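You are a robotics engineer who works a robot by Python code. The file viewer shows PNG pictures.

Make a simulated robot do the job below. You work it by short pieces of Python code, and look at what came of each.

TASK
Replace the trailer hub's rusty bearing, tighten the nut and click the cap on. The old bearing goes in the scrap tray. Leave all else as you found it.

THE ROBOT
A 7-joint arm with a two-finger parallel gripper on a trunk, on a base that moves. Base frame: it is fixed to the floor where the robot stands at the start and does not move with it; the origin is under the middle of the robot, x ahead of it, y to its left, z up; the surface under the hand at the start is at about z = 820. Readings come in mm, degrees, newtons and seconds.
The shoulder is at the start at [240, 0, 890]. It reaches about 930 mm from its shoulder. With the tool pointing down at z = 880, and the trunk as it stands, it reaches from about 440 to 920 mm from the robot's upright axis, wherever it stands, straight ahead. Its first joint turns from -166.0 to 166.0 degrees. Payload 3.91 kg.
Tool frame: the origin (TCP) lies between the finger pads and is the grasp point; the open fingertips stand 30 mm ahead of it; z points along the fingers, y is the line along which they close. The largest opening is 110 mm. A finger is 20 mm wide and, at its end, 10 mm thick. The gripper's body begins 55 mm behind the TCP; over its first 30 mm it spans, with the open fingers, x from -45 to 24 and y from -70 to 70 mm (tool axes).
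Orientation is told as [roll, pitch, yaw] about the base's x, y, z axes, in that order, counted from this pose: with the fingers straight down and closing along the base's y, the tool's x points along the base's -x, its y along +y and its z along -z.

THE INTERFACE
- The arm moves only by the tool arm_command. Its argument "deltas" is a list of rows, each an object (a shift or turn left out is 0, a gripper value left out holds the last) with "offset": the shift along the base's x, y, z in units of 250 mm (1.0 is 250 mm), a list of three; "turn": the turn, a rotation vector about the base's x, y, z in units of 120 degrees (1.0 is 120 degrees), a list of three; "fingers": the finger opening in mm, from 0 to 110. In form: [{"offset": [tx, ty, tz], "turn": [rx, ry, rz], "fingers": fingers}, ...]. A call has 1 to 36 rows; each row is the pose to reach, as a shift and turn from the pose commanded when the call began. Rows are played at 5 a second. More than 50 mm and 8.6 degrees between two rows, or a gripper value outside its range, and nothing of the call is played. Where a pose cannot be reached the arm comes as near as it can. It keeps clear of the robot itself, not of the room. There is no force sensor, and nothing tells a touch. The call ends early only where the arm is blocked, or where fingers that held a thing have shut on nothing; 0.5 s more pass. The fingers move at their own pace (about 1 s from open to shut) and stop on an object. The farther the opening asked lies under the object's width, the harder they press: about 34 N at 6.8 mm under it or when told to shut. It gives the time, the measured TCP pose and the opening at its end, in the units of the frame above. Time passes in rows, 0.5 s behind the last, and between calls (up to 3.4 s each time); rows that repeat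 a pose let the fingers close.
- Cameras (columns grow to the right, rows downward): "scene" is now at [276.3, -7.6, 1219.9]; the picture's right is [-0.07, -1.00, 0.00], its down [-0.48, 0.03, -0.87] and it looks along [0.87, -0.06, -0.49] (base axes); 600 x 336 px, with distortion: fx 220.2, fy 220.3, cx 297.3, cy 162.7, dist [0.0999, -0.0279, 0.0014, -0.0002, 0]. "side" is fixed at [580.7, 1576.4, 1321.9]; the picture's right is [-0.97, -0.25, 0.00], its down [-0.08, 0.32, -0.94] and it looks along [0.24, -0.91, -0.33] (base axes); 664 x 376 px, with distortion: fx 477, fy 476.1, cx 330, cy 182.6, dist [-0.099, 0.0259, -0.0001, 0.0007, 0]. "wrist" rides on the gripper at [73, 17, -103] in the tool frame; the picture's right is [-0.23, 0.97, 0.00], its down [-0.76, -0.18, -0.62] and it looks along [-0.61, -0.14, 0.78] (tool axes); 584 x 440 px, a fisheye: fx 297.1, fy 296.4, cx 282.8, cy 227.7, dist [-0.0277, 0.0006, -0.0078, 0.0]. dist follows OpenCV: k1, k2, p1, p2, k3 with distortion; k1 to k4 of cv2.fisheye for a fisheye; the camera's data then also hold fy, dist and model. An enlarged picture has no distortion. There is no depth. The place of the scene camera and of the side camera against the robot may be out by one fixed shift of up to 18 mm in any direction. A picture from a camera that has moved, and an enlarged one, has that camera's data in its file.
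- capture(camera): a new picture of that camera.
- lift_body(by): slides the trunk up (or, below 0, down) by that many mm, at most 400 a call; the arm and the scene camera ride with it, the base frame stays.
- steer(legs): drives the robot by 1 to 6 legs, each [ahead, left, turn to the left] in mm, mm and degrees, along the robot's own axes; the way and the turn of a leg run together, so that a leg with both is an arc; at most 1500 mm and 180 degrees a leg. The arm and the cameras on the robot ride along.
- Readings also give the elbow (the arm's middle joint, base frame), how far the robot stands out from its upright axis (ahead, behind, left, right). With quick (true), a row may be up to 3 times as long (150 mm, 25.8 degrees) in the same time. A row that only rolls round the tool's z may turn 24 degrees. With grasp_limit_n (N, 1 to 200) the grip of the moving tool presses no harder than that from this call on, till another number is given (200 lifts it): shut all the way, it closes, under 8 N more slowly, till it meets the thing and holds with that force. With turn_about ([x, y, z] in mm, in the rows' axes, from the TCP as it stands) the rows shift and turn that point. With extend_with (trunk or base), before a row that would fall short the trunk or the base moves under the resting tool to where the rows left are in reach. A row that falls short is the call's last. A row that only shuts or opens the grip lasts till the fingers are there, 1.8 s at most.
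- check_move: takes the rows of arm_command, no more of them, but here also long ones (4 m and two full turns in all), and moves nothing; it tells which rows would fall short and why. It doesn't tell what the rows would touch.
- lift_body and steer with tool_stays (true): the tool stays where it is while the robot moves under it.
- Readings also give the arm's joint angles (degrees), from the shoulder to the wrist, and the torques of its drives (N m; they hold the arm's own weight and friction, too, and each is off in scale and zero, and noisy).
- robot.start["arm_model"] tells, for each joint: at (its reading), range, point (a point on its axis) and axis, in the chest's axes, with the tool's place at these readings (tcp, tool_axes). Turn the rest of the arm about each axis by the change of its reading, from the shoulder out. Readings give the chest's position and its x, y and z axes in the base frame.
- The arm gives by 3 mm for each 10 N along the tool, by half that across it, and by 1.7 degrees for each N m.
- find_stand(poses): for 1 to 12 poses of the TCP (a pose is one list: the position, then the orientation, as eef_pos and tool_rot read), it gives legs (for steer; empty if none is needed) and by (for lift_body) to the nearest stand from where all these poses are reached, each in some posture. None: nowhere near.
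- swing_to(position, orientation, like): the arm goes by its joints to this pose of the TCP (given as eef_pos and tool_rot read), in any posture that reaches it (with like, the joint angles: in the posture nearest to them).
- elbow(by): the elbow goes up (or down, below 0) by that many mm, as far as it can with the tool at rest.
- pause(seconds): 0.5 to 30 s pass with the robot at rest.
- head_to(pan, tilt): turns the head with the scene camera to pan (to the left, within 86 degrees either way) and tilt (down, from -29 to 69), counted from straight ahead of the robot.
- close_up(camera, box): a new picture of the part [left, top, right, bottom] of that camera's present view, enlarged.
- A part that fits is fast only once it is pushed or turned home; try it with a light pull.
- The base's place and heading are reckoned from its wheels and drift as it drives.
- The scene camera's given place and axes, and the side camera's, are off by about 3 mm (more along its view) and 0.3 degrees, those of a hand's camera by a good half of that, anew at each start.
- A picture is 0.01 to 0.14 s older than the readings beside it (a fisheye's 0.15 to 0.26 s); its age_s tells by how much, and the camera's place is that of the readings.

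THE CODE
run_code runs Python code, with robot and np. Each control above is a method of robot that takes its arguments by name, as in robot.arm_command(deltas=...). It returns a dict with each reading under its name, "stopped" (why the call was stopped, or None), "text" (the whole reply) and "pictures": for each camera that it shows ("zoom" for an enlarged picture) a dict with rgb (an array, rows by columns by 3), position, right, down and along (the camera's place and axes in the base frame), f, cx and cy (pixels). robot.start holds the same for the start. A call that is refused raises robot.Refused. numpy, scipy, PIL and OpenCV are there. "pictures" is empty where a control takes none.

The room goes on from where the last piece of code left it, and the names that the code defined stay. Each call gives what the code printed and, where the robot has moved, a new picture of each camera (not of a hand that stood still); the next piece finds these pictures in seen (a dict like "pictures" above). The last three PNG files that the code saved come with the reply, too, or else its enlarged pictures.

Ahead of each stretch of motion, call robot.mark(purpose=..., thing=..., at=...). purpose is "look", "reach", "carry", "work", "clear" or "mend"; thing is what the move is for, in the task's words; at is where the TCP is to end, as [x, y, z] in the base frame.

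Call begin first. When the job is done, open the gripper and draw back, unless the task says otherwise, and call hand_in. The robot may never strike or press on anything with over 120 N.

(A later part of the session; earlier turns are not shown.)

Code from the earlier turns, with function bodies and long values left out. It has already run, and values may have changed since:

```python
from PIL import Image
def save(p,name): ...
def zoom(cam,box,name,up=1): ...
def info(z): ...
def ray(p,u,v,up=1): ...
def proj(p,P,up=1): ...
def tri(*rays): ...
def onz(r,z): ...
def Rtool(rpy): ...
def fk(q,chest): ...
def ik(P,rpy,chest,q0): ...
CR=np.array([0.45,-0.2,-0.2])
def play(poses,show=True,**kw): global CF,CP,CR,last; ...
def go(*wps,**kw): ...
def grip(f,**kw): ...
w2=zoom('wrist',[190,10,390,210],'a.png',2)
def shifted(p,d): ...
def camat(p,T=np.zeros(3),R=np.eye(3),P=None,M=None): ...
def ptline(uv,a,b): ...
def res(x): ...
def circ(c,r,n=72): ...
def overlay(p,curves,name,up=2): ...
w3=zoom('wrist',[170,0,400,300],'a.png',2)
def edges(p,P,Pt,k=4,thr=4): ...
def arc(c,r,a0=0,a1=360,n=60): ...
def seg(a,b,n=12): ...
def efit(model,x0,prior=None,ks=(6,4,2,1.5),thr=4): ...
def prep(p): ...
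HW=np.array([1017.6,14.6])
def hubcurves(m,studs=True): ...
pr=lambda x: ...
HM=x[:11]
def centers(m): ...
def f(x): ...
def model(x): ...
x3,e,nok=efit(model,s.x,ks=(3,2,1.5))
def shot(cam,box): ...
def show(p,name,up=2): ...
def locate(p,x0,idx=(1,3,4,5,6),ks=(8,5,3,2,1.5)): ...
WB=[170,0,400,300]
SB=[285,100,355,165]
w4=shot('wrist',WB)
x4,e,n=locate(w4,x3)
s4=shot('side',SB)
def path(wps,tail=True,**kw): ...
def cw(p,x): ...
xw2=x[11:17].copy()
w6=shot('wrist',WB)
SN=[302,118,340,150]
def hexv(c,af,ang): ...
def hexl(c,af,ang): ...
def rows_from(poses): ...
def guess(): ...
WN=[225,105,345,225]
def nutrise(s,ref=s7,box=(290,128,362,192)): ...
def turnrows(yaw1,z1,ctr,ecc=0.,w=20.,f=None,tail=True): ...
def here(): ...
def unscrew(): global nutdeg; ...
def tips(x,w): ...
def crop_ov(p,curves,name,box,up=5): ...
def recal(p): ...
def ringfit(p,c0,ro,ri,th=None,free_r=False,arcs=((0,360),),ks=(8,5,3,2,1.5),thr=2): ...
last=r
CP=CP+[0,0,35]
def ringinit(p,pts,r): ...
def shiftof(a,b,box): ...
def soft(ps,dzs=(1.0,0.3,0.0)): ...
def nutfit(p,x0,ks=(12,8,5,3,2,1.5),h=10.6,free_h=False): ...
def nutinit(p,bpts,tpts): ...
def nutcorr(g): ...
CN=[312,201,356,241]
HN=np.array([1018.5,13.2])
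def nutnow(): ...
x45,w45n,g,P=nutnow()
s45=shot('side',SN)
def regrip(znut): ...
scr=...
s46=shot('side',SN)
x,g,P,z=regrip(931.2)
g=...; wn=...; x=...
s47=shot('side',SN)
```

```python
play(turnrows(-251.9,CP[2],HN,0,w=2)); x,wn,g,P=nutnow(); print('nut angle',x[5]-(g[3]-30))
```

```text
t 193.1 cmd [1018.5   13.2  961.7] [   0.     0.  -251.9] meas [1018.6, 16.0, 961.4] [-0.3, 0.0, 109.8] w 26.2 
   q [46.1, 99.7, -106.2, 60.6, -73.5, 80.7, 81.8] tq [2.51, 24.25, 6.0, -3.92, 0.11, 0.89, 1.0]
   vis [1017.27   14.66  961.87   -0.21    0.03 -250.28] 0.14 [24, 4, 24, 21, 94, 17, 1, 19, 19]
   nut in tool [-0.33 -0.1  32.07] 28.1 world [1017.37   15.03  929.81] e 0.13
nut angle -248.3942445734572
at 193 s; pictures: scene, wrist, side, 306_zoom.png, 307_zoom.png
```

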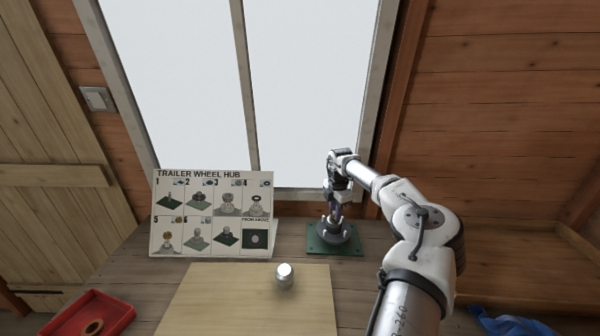

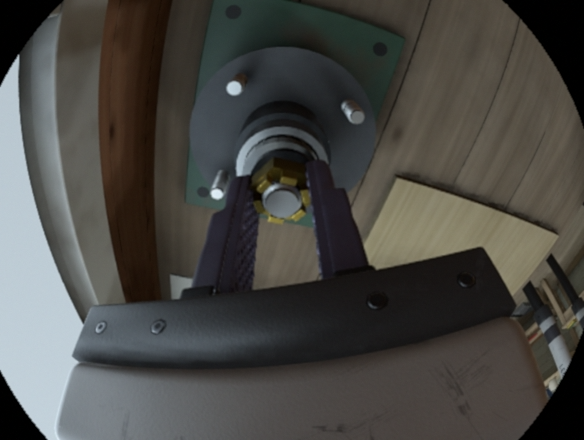

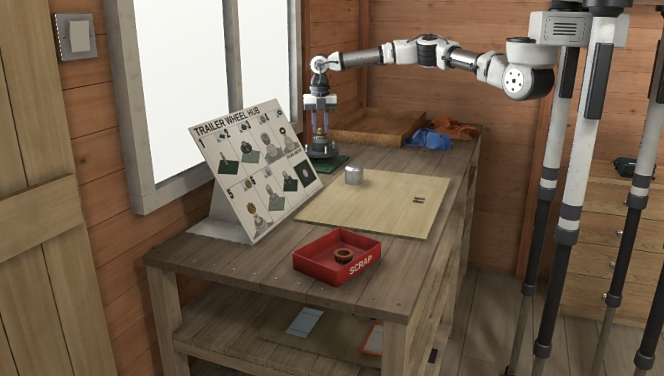

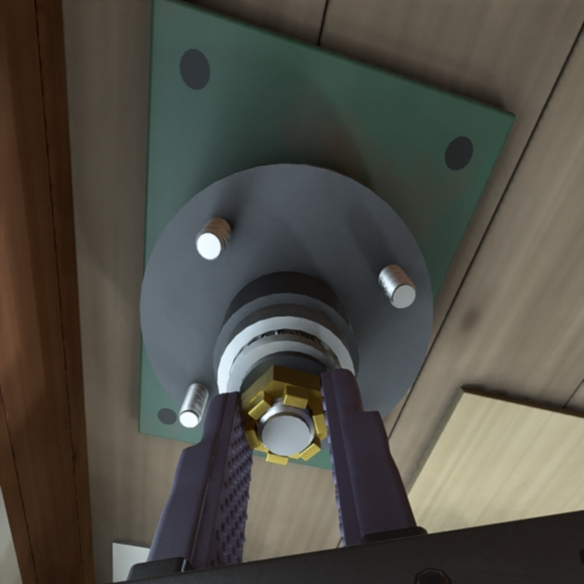

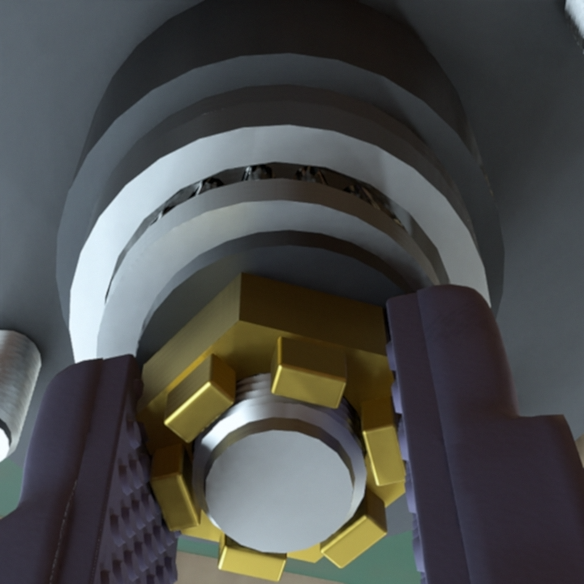

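```python
robot.mark(purpose='clear',thing='nut',at=[*HN,1005])
grip(76); x,wn,g,P=nutnow(); print('nut angle',x[5]-(g[3]-30)); s48=shot('side',SN); print(nutrise(s48)); show(s48,'b.png')
YC=np.array([0,0,-255.]); CAP=np.array([861.,202.])
robot.mark(purpose='reach',thing='cap',at=[*CAP,867])
ps=soft(path([([*HN,1012],YC),([930,110,1005],YC),([*CAP,965],YC),([*CAP,924],YC)],v=36,acc=9,blend=25))
r=play(ps); w49=shot('wrist',WB); show(w49,'a.png')
```

```text
t 194.1 cmd [1018.5   13.2  961.7] [   0.     0.  -251.9] meas [1018.0, 13.6, 961.3] [-0.2, 0.1, 108.2] w 76.5 
   q [46.2, 99.8, -106.3, 60.9, -73.4, 80.6, 83.5] tq [-0.65, 24.76, 6.71, -3.46, 0.05, -0.04, 0.04]
   vis [1015.82   13.12  961.92   -0.21    0.07 -251.85] 0.16 [24, 21, 24, 4, 99, 13, 19, 18, 17]
   nut in tool [-2.42 -1.36 36.2 ] 26.3 world [1016.5    15.85  925.72] e 0.15
nut angle -248.1281452946132
(0.0, -0.07, 0.95)
t 197.8 cmd [861. 202. 923.] [   0.    0. -255.] meas [858.7, 203.6, 923.6] [-0.4, 0.1, 104.8] w 76.5 
   q [52.8, 104.8, -106.2, 110.2, -81.3, 69.9, 128.7] tq [0.01, 16.78, 7.44, -2.26, -0.04, -0.12, 0.01]
at 198 s; pictures: scene, wrist, side, b.png, a.png
```

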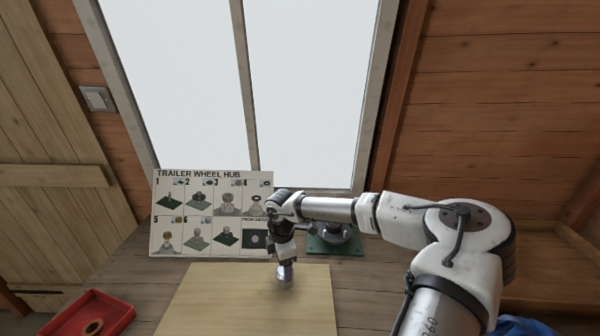

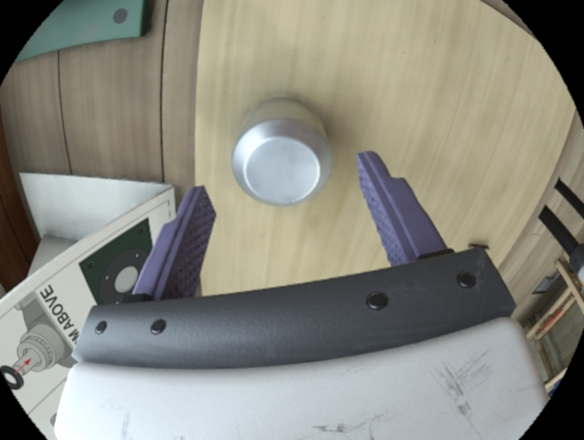

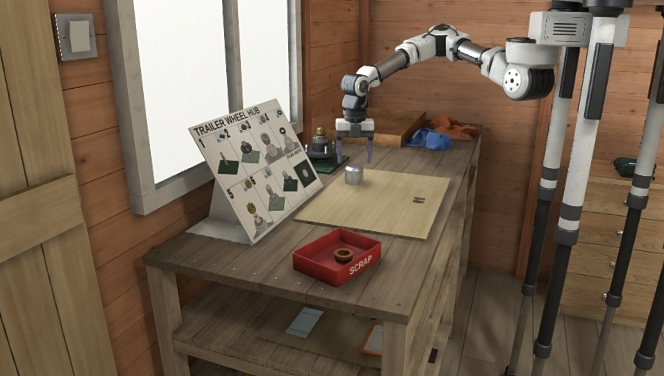

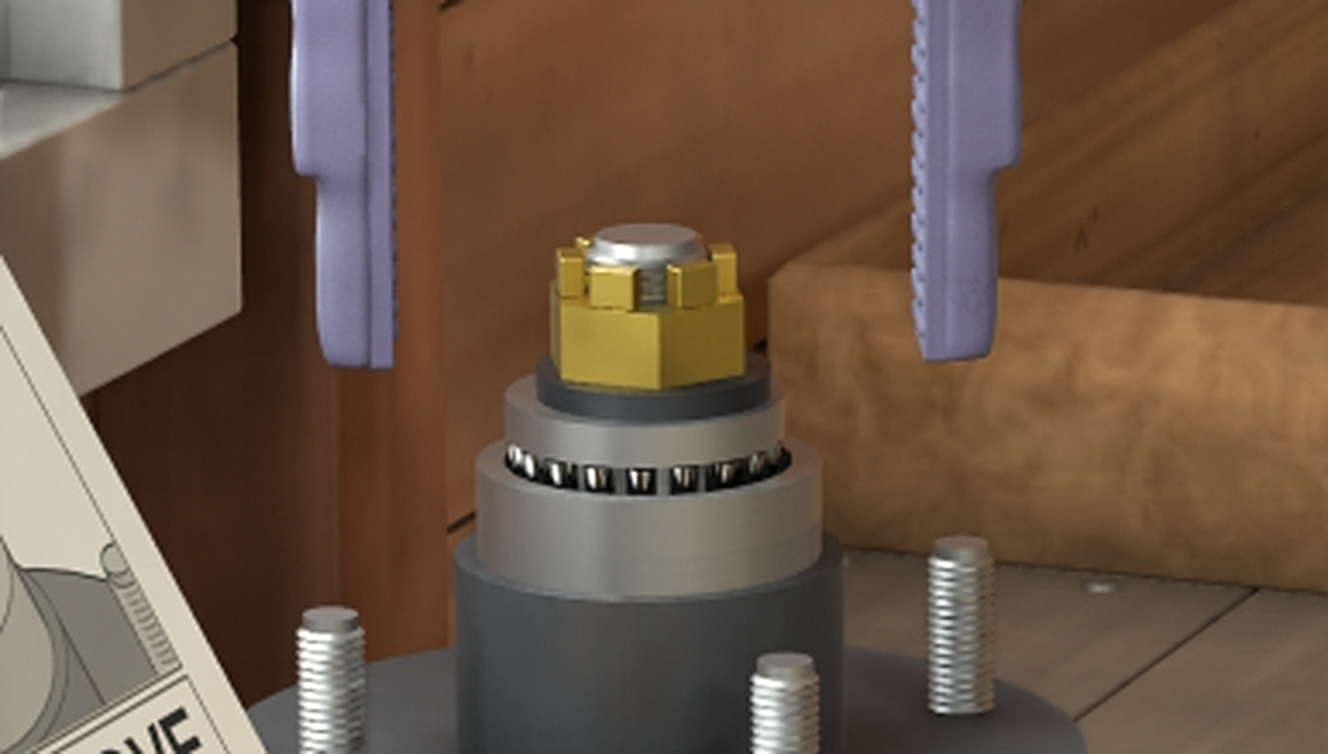

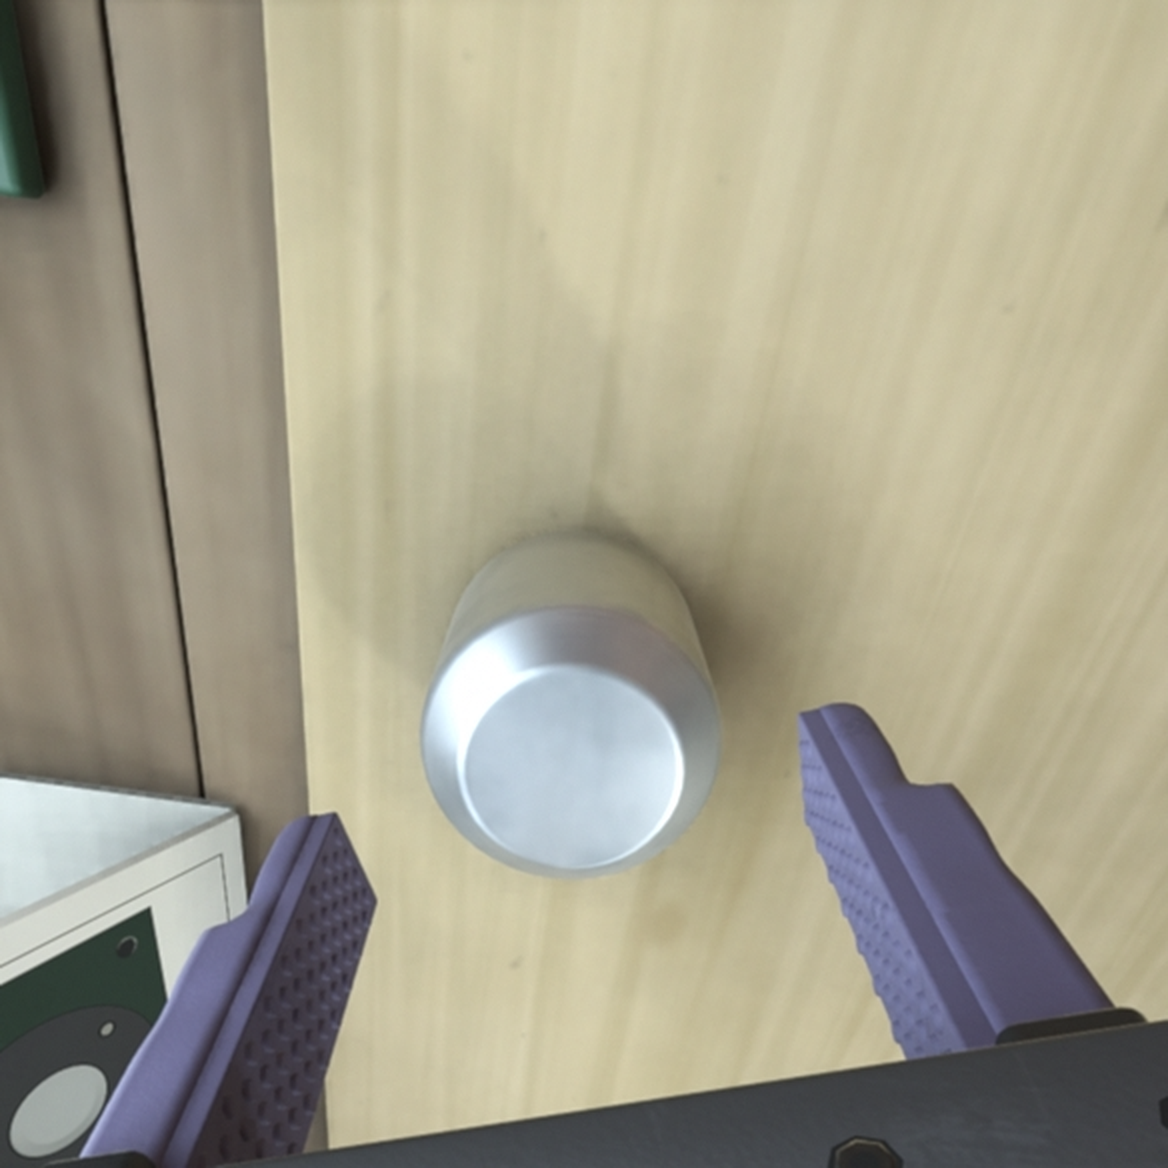

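```python
def model(x): return [(cw(w2,xw2),arc([*HW,x[0]],x[1],175,365,60)),(cw(w3,x3),arc([*HW,x[0]],x[1],165,215,20)),(cw(w3,x3),arc([*HW,x[0]],x[1],325,375,20)),(cw(w4,x4),arc([*HW,x[2]],x[1],50,130,30))]
cm,e,n=efit(model,[948.5,28.2,900.5],ks=(3,2,1.5)); print(cm,e,n)
def capfit(p,x0,zprior=None,held=False):
    A=camat(p)
    def model(x):
        if held: return [(A,arc(x[:3]+[0,0,cm[0]-cm[2]],cm[1],-45,70,40)),(A,arc(x[:3],cm[1],135,165,15)),(A,arc(x[:3],cm[1],220,250,15))]
        return [(A,arc(x[:3],cm[1],100,285,70))]
    return efit(model,x0,(None if zprior is None else lambda x:np.r_[(x[2]-zprior)*1]),ks=(10,6,4,2,1.5))
cp,e,n=capfit(w49,[0,0,47]); print(cp,e,n,Rtool([-0.3,0.1,-255])@cp)
overlay(camat(w49),[circ(cp,cm[1]),circ(cp+[0,0,cm[0]-cm[2]],cm[1])],'a.png')
```

```text
[947.83  28.11 900.15] 0.12591457311954551 [53, 15, 20, 30]
[ 0.43 -0.37 50.78] 0.17733456042374485 [70] [  0.75  -0.33 -50.78]
at 198 s; pictures: a.png
```

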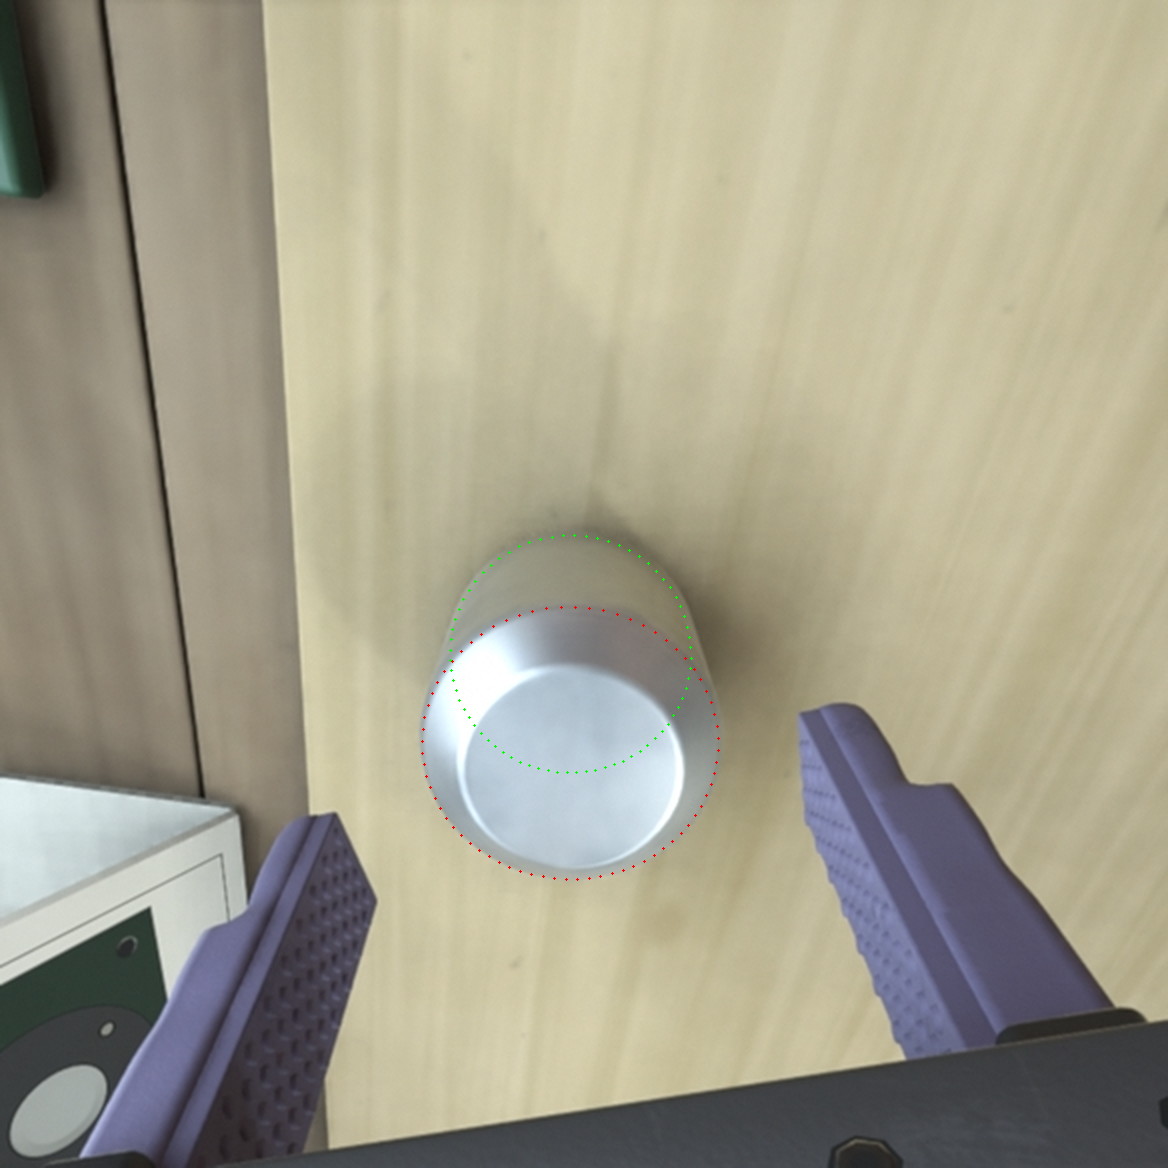

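```python
CAP=np.array([861.9,201.0]); YC=np.array([0.2,0,-255.])
ps=path([([*CAP,868],YC)],v=22,acc=7); ps.append((ps[-1][0],ps[-1][1],0))
r=play(ps); w50=shot('wrist',WB)
print('ref',capfit(w6,[0,0,-7.8],held=True),Rtool(x4[3:]).T@(np.r_[HW,cm[0]]-x4[:3]))
cp,e,n=capfit(w50,[0,0,-7.5],held=True); print(cp,e,n)
if 54<last['width']<57:
    HK=np.array([1018.6,13.6])
    robot.mark(purpose='carry',thing='cap',at=[*HK,940])
    ps=soft(path([([*CAP,940],YC),([930,110,1025],YC),([*HK,1040],YC),([*HK,976],YC)],v=36,acc=8,blend=25))
    r=play(ps)
    w51=shot('wrist',WB); x51,e,n=locate(w51,guess(),idx=(0,2,4,7,8)); print(x51,e,n)
    cp,e,n=capfit(w51,cp,held=True); print(cp,e,n,x51[:3]+Rtool(x51[3:])@(cp+[0,0,47.7]))
    overlay(cw(w51,x51),[c[0] for c in hubcurves(HM)],'a.png'); SM=[296,105,346,150]; s51=shot('side',SM); show(s51,'b.png'); c51=shot('scene',CN); show(c51,'c.png')
```

```text
t 200.4 cmd [861.9 201.  868. ] [   0.2    0.  -255. ] meas [860.3, 202.0, 869.0] [0.2, 0.0, 105.1] w 55.4 
   q [50.7, 100.5, -111.5, 107.9, -86.0, 66.7, 129.2] tq [-0.22, 17.84, 7.53, -1.07, 0.02, -0.05, -0.01]
ref (array([-0.45, -0.04, -8.03]), 0.12494285565848452, [40, 15, 15]) [-0.4  -0.12 -7.83]
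[ 0.53 -0.07 -6.36] 0.19445075727483582 [24, 12, 15]
t 204.4 cmd [1018.6   13.6  975. ] [   0.2    0.  -255. ] meas [1017.5, 14.0, 975.8] [0.3, 0.0, 105.1] w 55.4 
   q [45.9, 100.0, -104.6, 59.7, -73.9, 83.0, 86.3] tq [0.07, 24.08, 6.94, -3.47, 0.07, -0.04, -0.02]
[1017.53   14.88  975.57    0.26    0.05 -255.16] 0.1157559913011745 [24, 24, 80, 19, 18]
[ 4.4  -0.57 -8.71] 0.3534330676917811 [19, 6, 11] [1019.04   10.69  936.58]
at 204 s; pictures: scene, wrist, side, a.png, b.png, c.png
```

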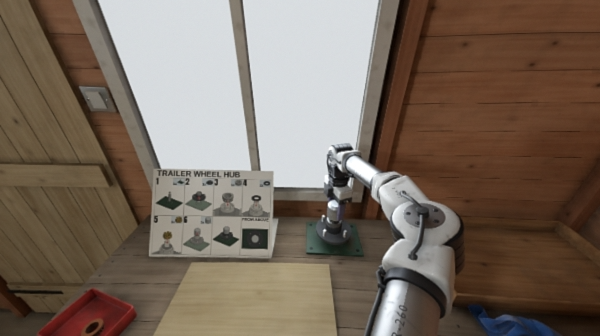

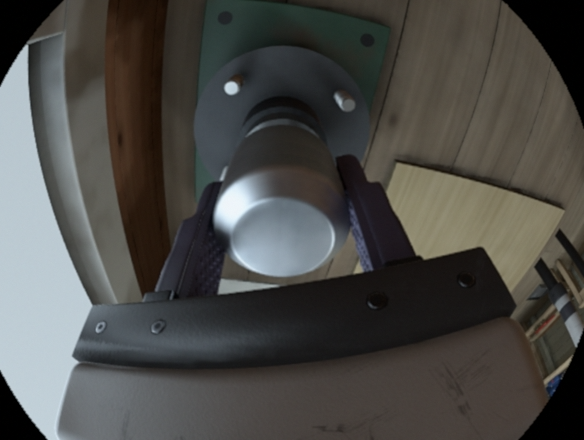

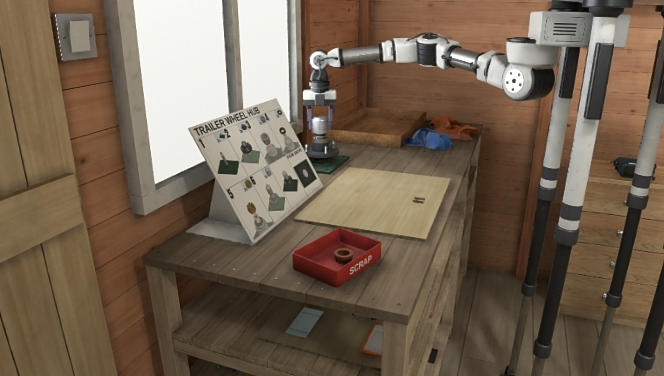

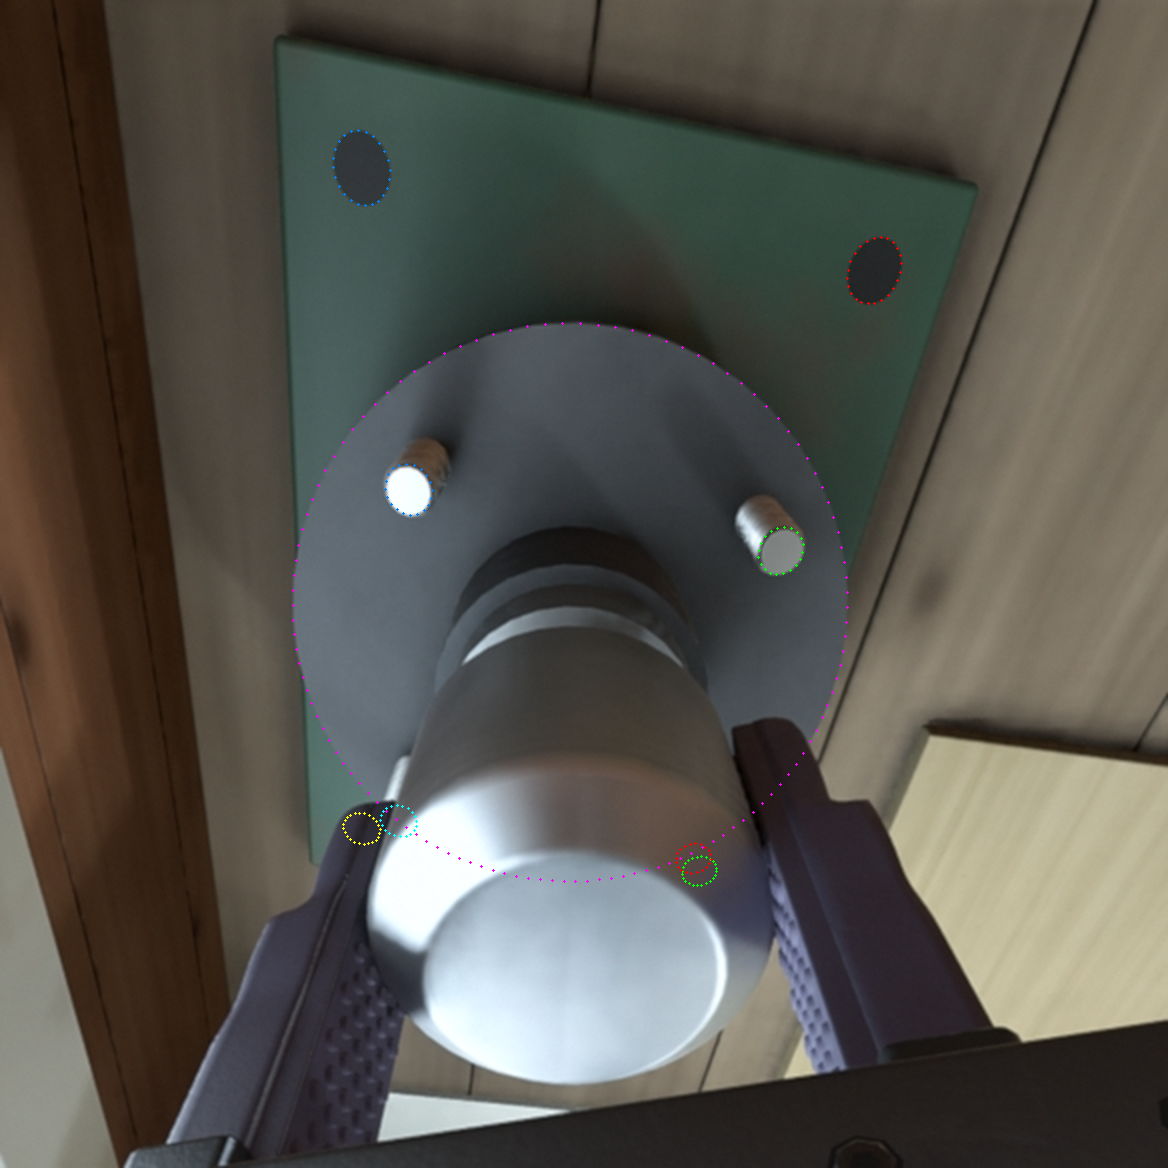

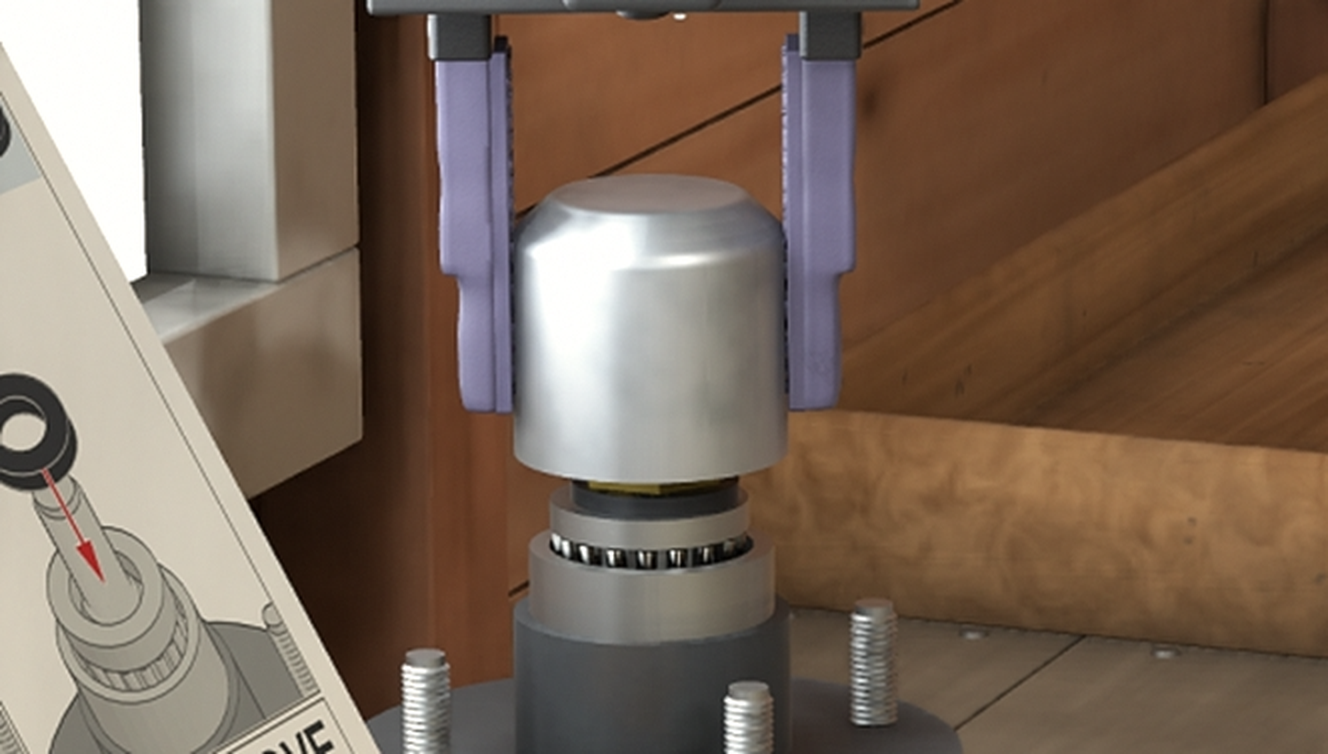

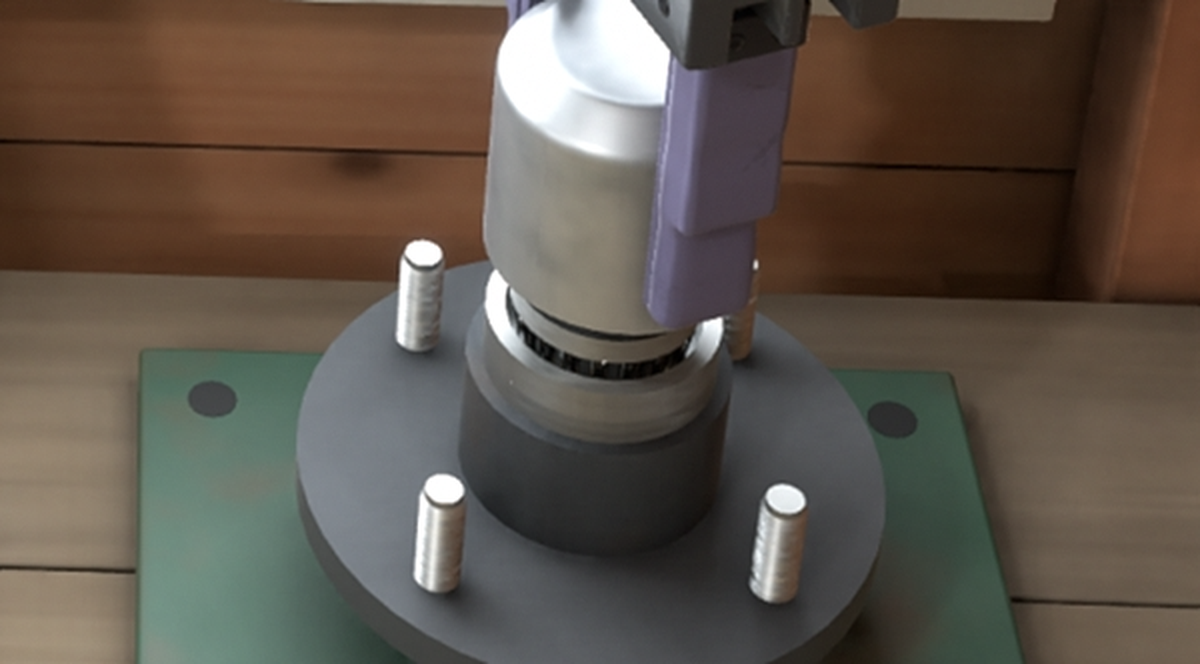

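```python
cp=np.array([0.53,-0.07,-6.36])
def capnow():
    w=shot('wrist',WB); x,e,n=locate(w,guess(),idx=(0,2,4,7,8)); print('   vis',x,round(e,2),'cap rim',x[:3]+Rtool(x[3:])@(cp+[0,0,47.7])); return x,w
robot.mark(purpose='work',thing='cap',at=[*HK,941.5])
YC=np.array([0.1,0,-255.])
r=go(([*HK,950],YC),v=5,acc=3,tail=False); x52,w52=capnow()
if last['joint torques'][1]>19 and x52[2]<954:
    r=go(([*HK,935],YC),v=3,acc=3); x52,w52=capnow()
show(w52,'a.png',1); s52=shot('side',SB); show(s52,'b.png'); c52=shot('scene',CN); show(c52,'c.png',1)
```

```text
t 205.9 cmd [1018.6   13.6  950. ] [   0.1    0.  -255. ] meas [1016.2, 13.5, 956.8] [0.0, -0.2, 105.0] w 55.4 
   q [45.9, 98.4, -105.4, 59.8, -74.6, 81.3, 86.4] tq [-0.51, 19.1, 4.8, -2.0, -0.03, -0.18, -0.04]
   vis [1017.1    13.71  955.68    0.26    0.04 -255.15] 0.11 cap rim [1017.13   13.13  914.34]
at 206 s; pictures: scene, wrist, side, a.png, b.png, c.png
```

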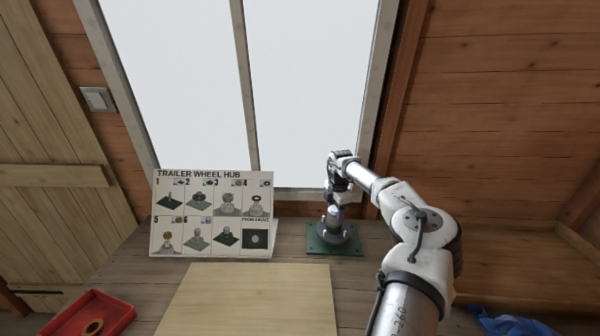

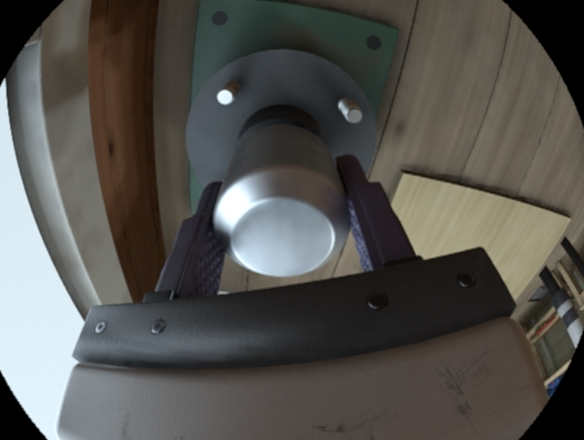

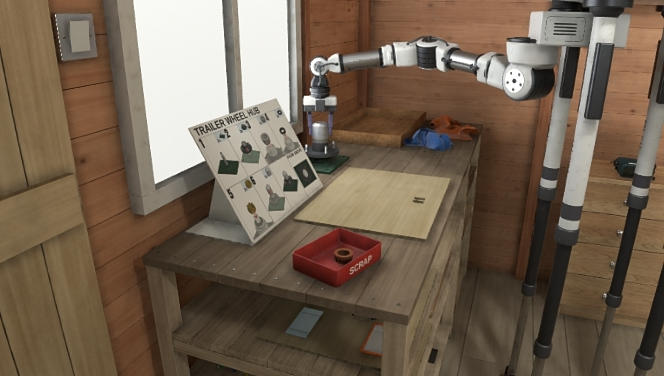

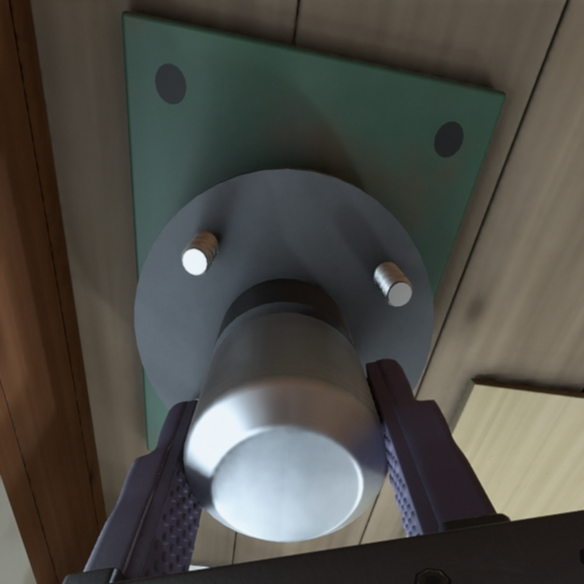

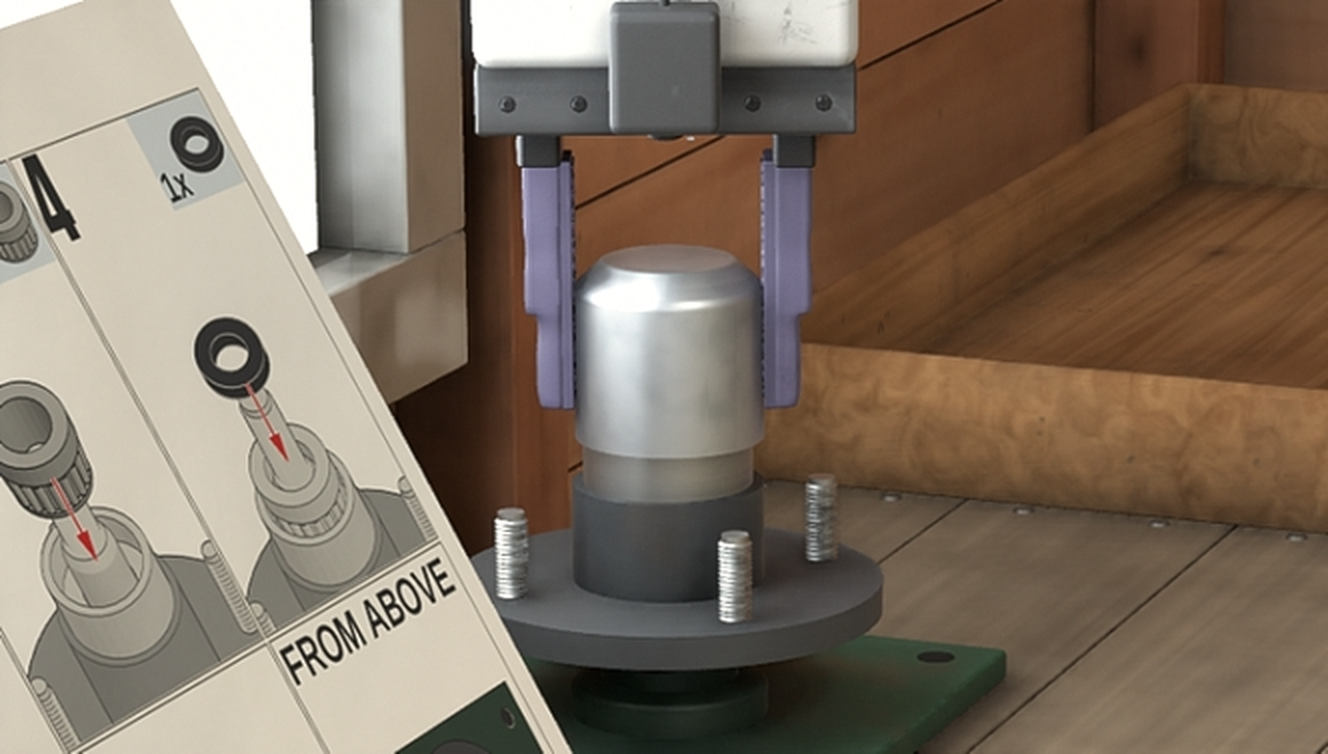

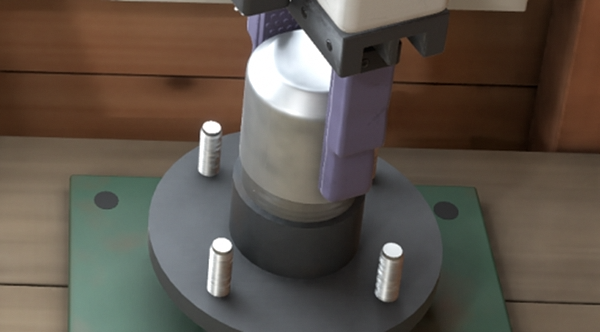

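```python
robot.mark(purpose='mend',thing='cap',at=[1019.1,15.1,953])
HK=np.array([1019.1,15.1])
r=play([(np.r_[CP[:2],954],YC,None),(np.r_[CP[:2]+[.2,.6],955.3],YC,None),(np.r_[HK,955.3],YC,None),(np.r_[HK,954.3],YC,None),(np.r_[HK,952.8],YC,None),(np.r_[HK,952.3],YC,None)])
x53,w53=capnow(); s53=shot('side',SN); show(s53,'b.png',1)
```

```text
t 207.4 cmd [1019.1   15.1  952.3] [   0.1    0.  -255. ] meas [1017.9, 17.0, 952.7] [0.3, 0.0, 105.1] w 55.4 
   q [45.6, 98.3, -105.6, 59.8, -74.9, 81.2, 86.7] tq [0.27, 24.28, 6.75, -2.41, -0.02, -0.12, 0.02]
   vis [1018.17   15.65  953.07    0.29    0.08 -255.17] 0.13 cap rim [1018.19   15.05  911.73]
at 207 s; pictures: scene, wrist, side, b.png
```

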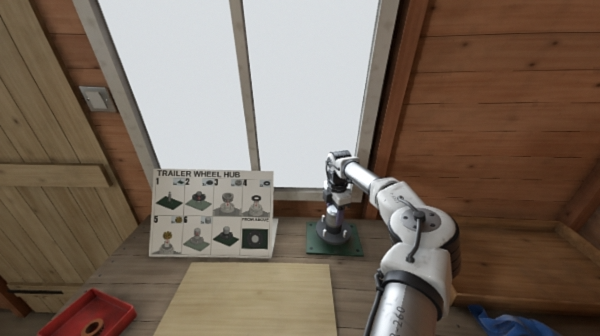

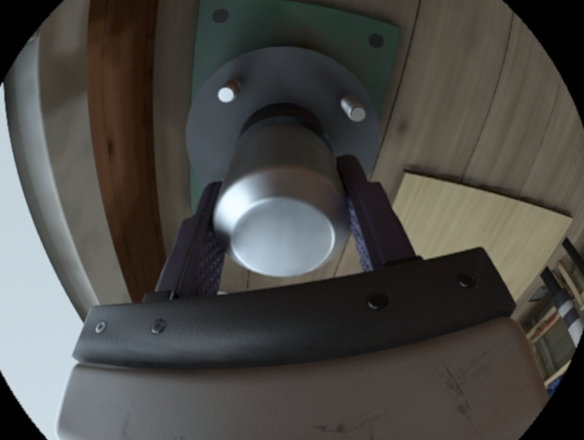

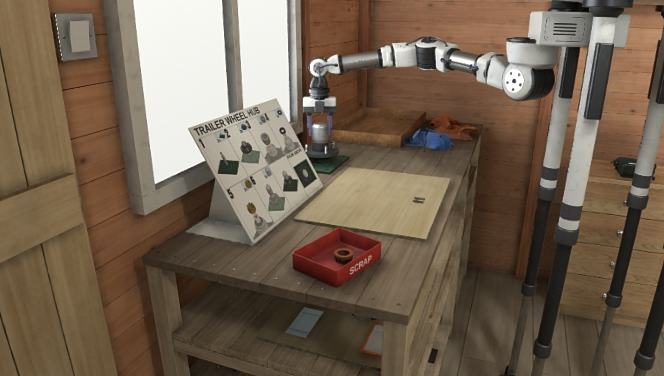

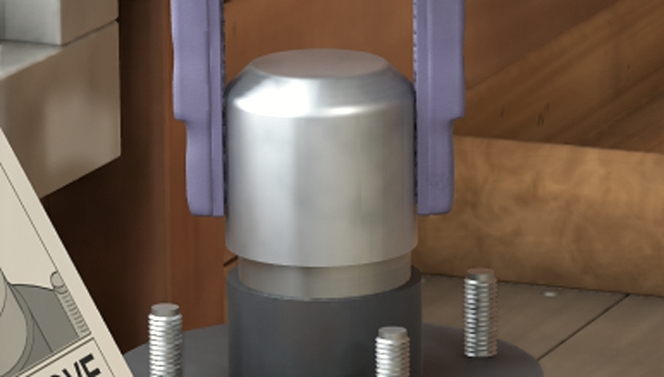

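```python
HK=np.array([1018.9,14.8])
robot.mark(purpose='work',thing='cap',at=[*HK,941.5])
r=go(([*HK,933],YC),v=3,acc=3); x54,w54=capnow()
s54=shot('side',SB); show(s54,'b.png'); show(w54,'a.png',1)
both=np.hstack([s4['rgb'][130:290,260:410],s54['rgb'][130:290,260:410]]); Image.fromarray(both).resize((1200,640),Image.LANCZOS).save('c.png')
```

```text
t 209.3 cmd [1018.9   14.8  933. ] [   0.1    0.  -255. ] meas [1017.4, 15.8, 942.5] [0.0, 0.1, 104.9] w 55.2 
   q [45.6, 97.3, -106.1, 59.7, -75.4, 80.1, 86.7] tq [-0.55, 13.63, 2.96, -0.86, 0.3, -0.33, -0.06]
   vis [1017.32   15.11  941.76    0.08    0.16 -255.19] 0.13 cap rim [1017.5    14.49  900.43]
at 209 s; pictures: scene, wrist, side, b.png, a.png, c.png
```

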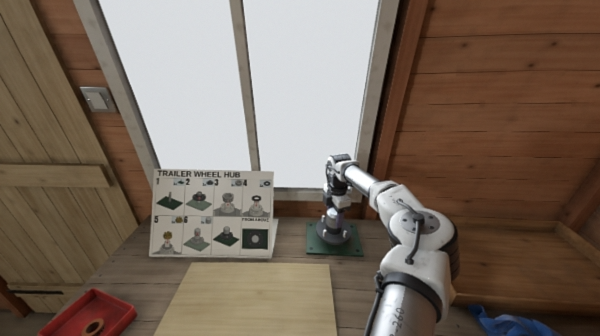

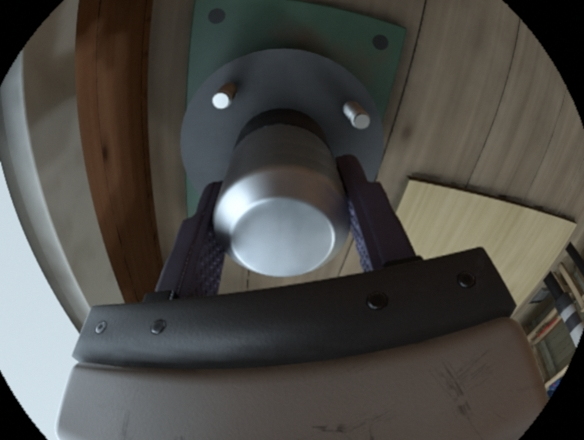

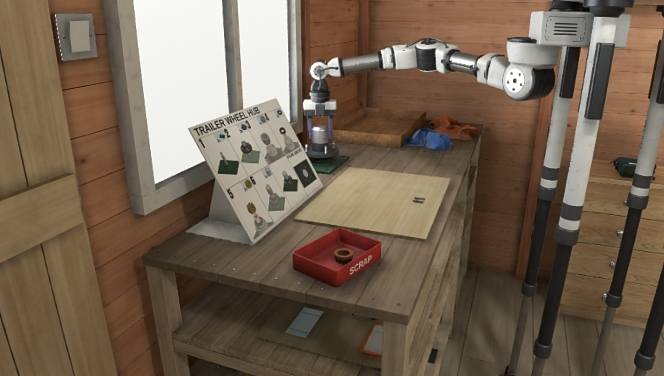

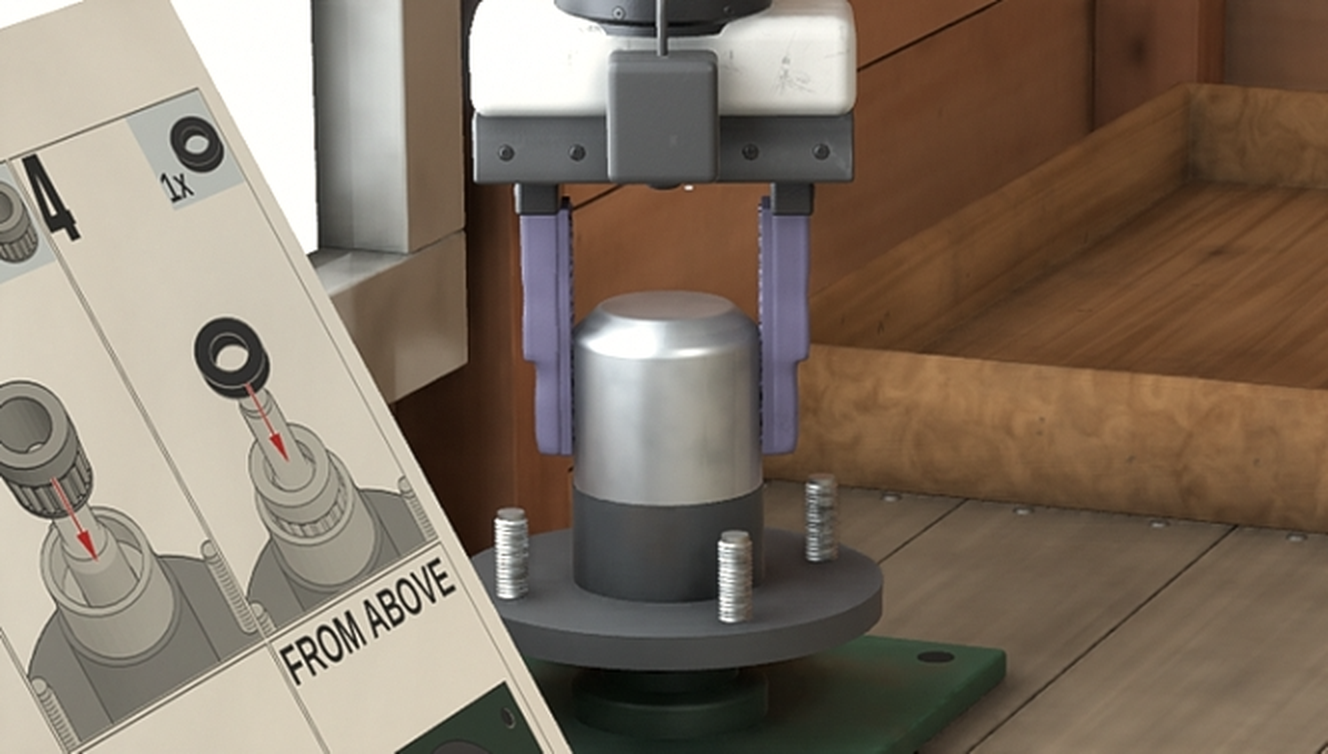

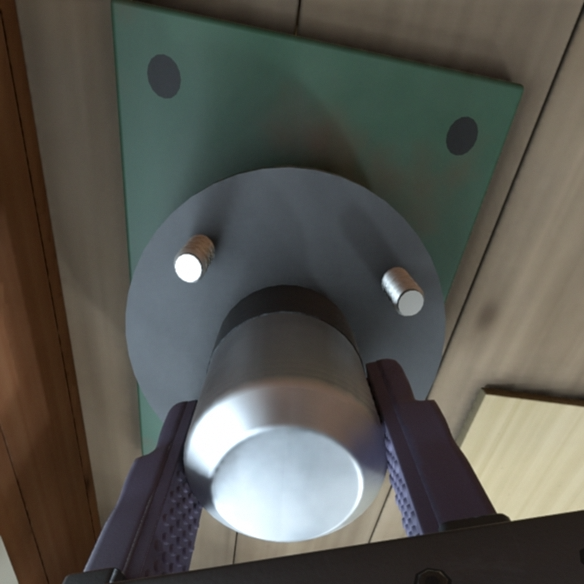

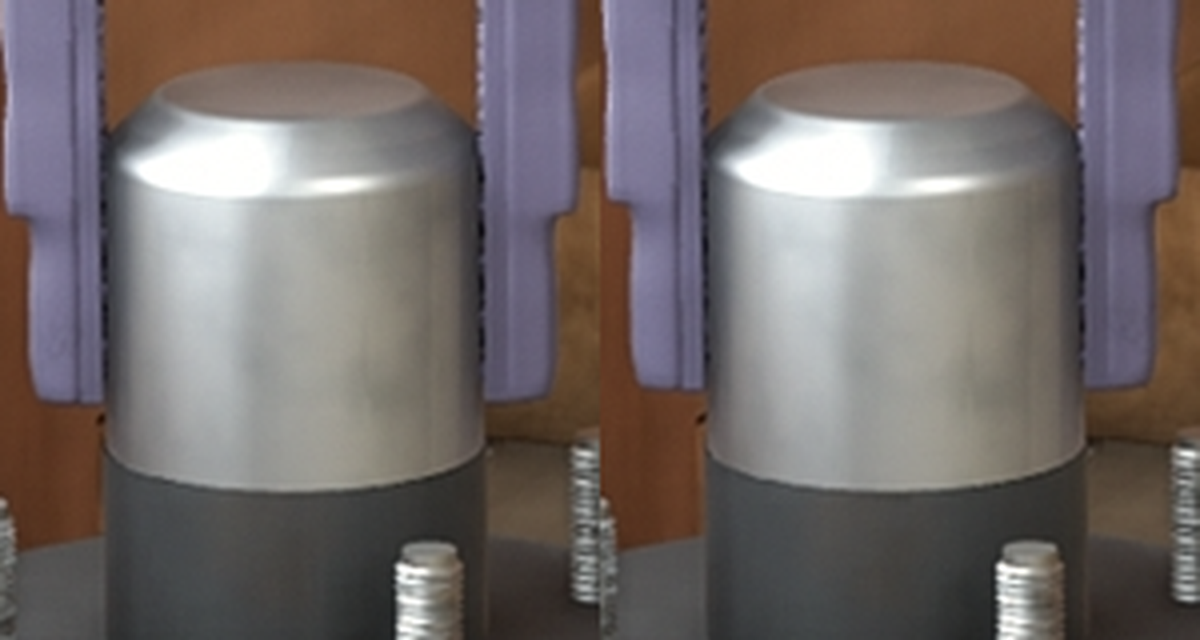

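```python
robot.mark(purpose='work',thing='cap',at=[*HK,943.7])
r=go(([*HK,943.7],YC),v=3,acc=2); x55,w55=capnow()
s55=shot('side',SB)
both=np.hstack([s4['rgb'][130:290,260:410],s55['rgb'][130:290,260:410]]); Image.fromarray(both).resize((1200,640),Image.LANCZOS).save('c.png')
```

```text
t 210.8 cmd [1018.9   14.8  943.7] [   0.1    0.  -255. ] meas [1017.4, 15.9, 942.5] [0.1, 0.1, 104.9] w 55.2 
   q [45.8, 97.6, -106.0, 60.3, -75.4, 80.1, 87.0] tq [-2.43, 24.55, 7.98, -2.03, 0.68, -0.06, 0.01]
   vis [1017.34   15.09  941.78    0.1     0.14 -255.2 ] 0.13 cap rim [1017.5    14.48  900.44]
at 211 s; pictures: scene, wrist, side, c.png
```

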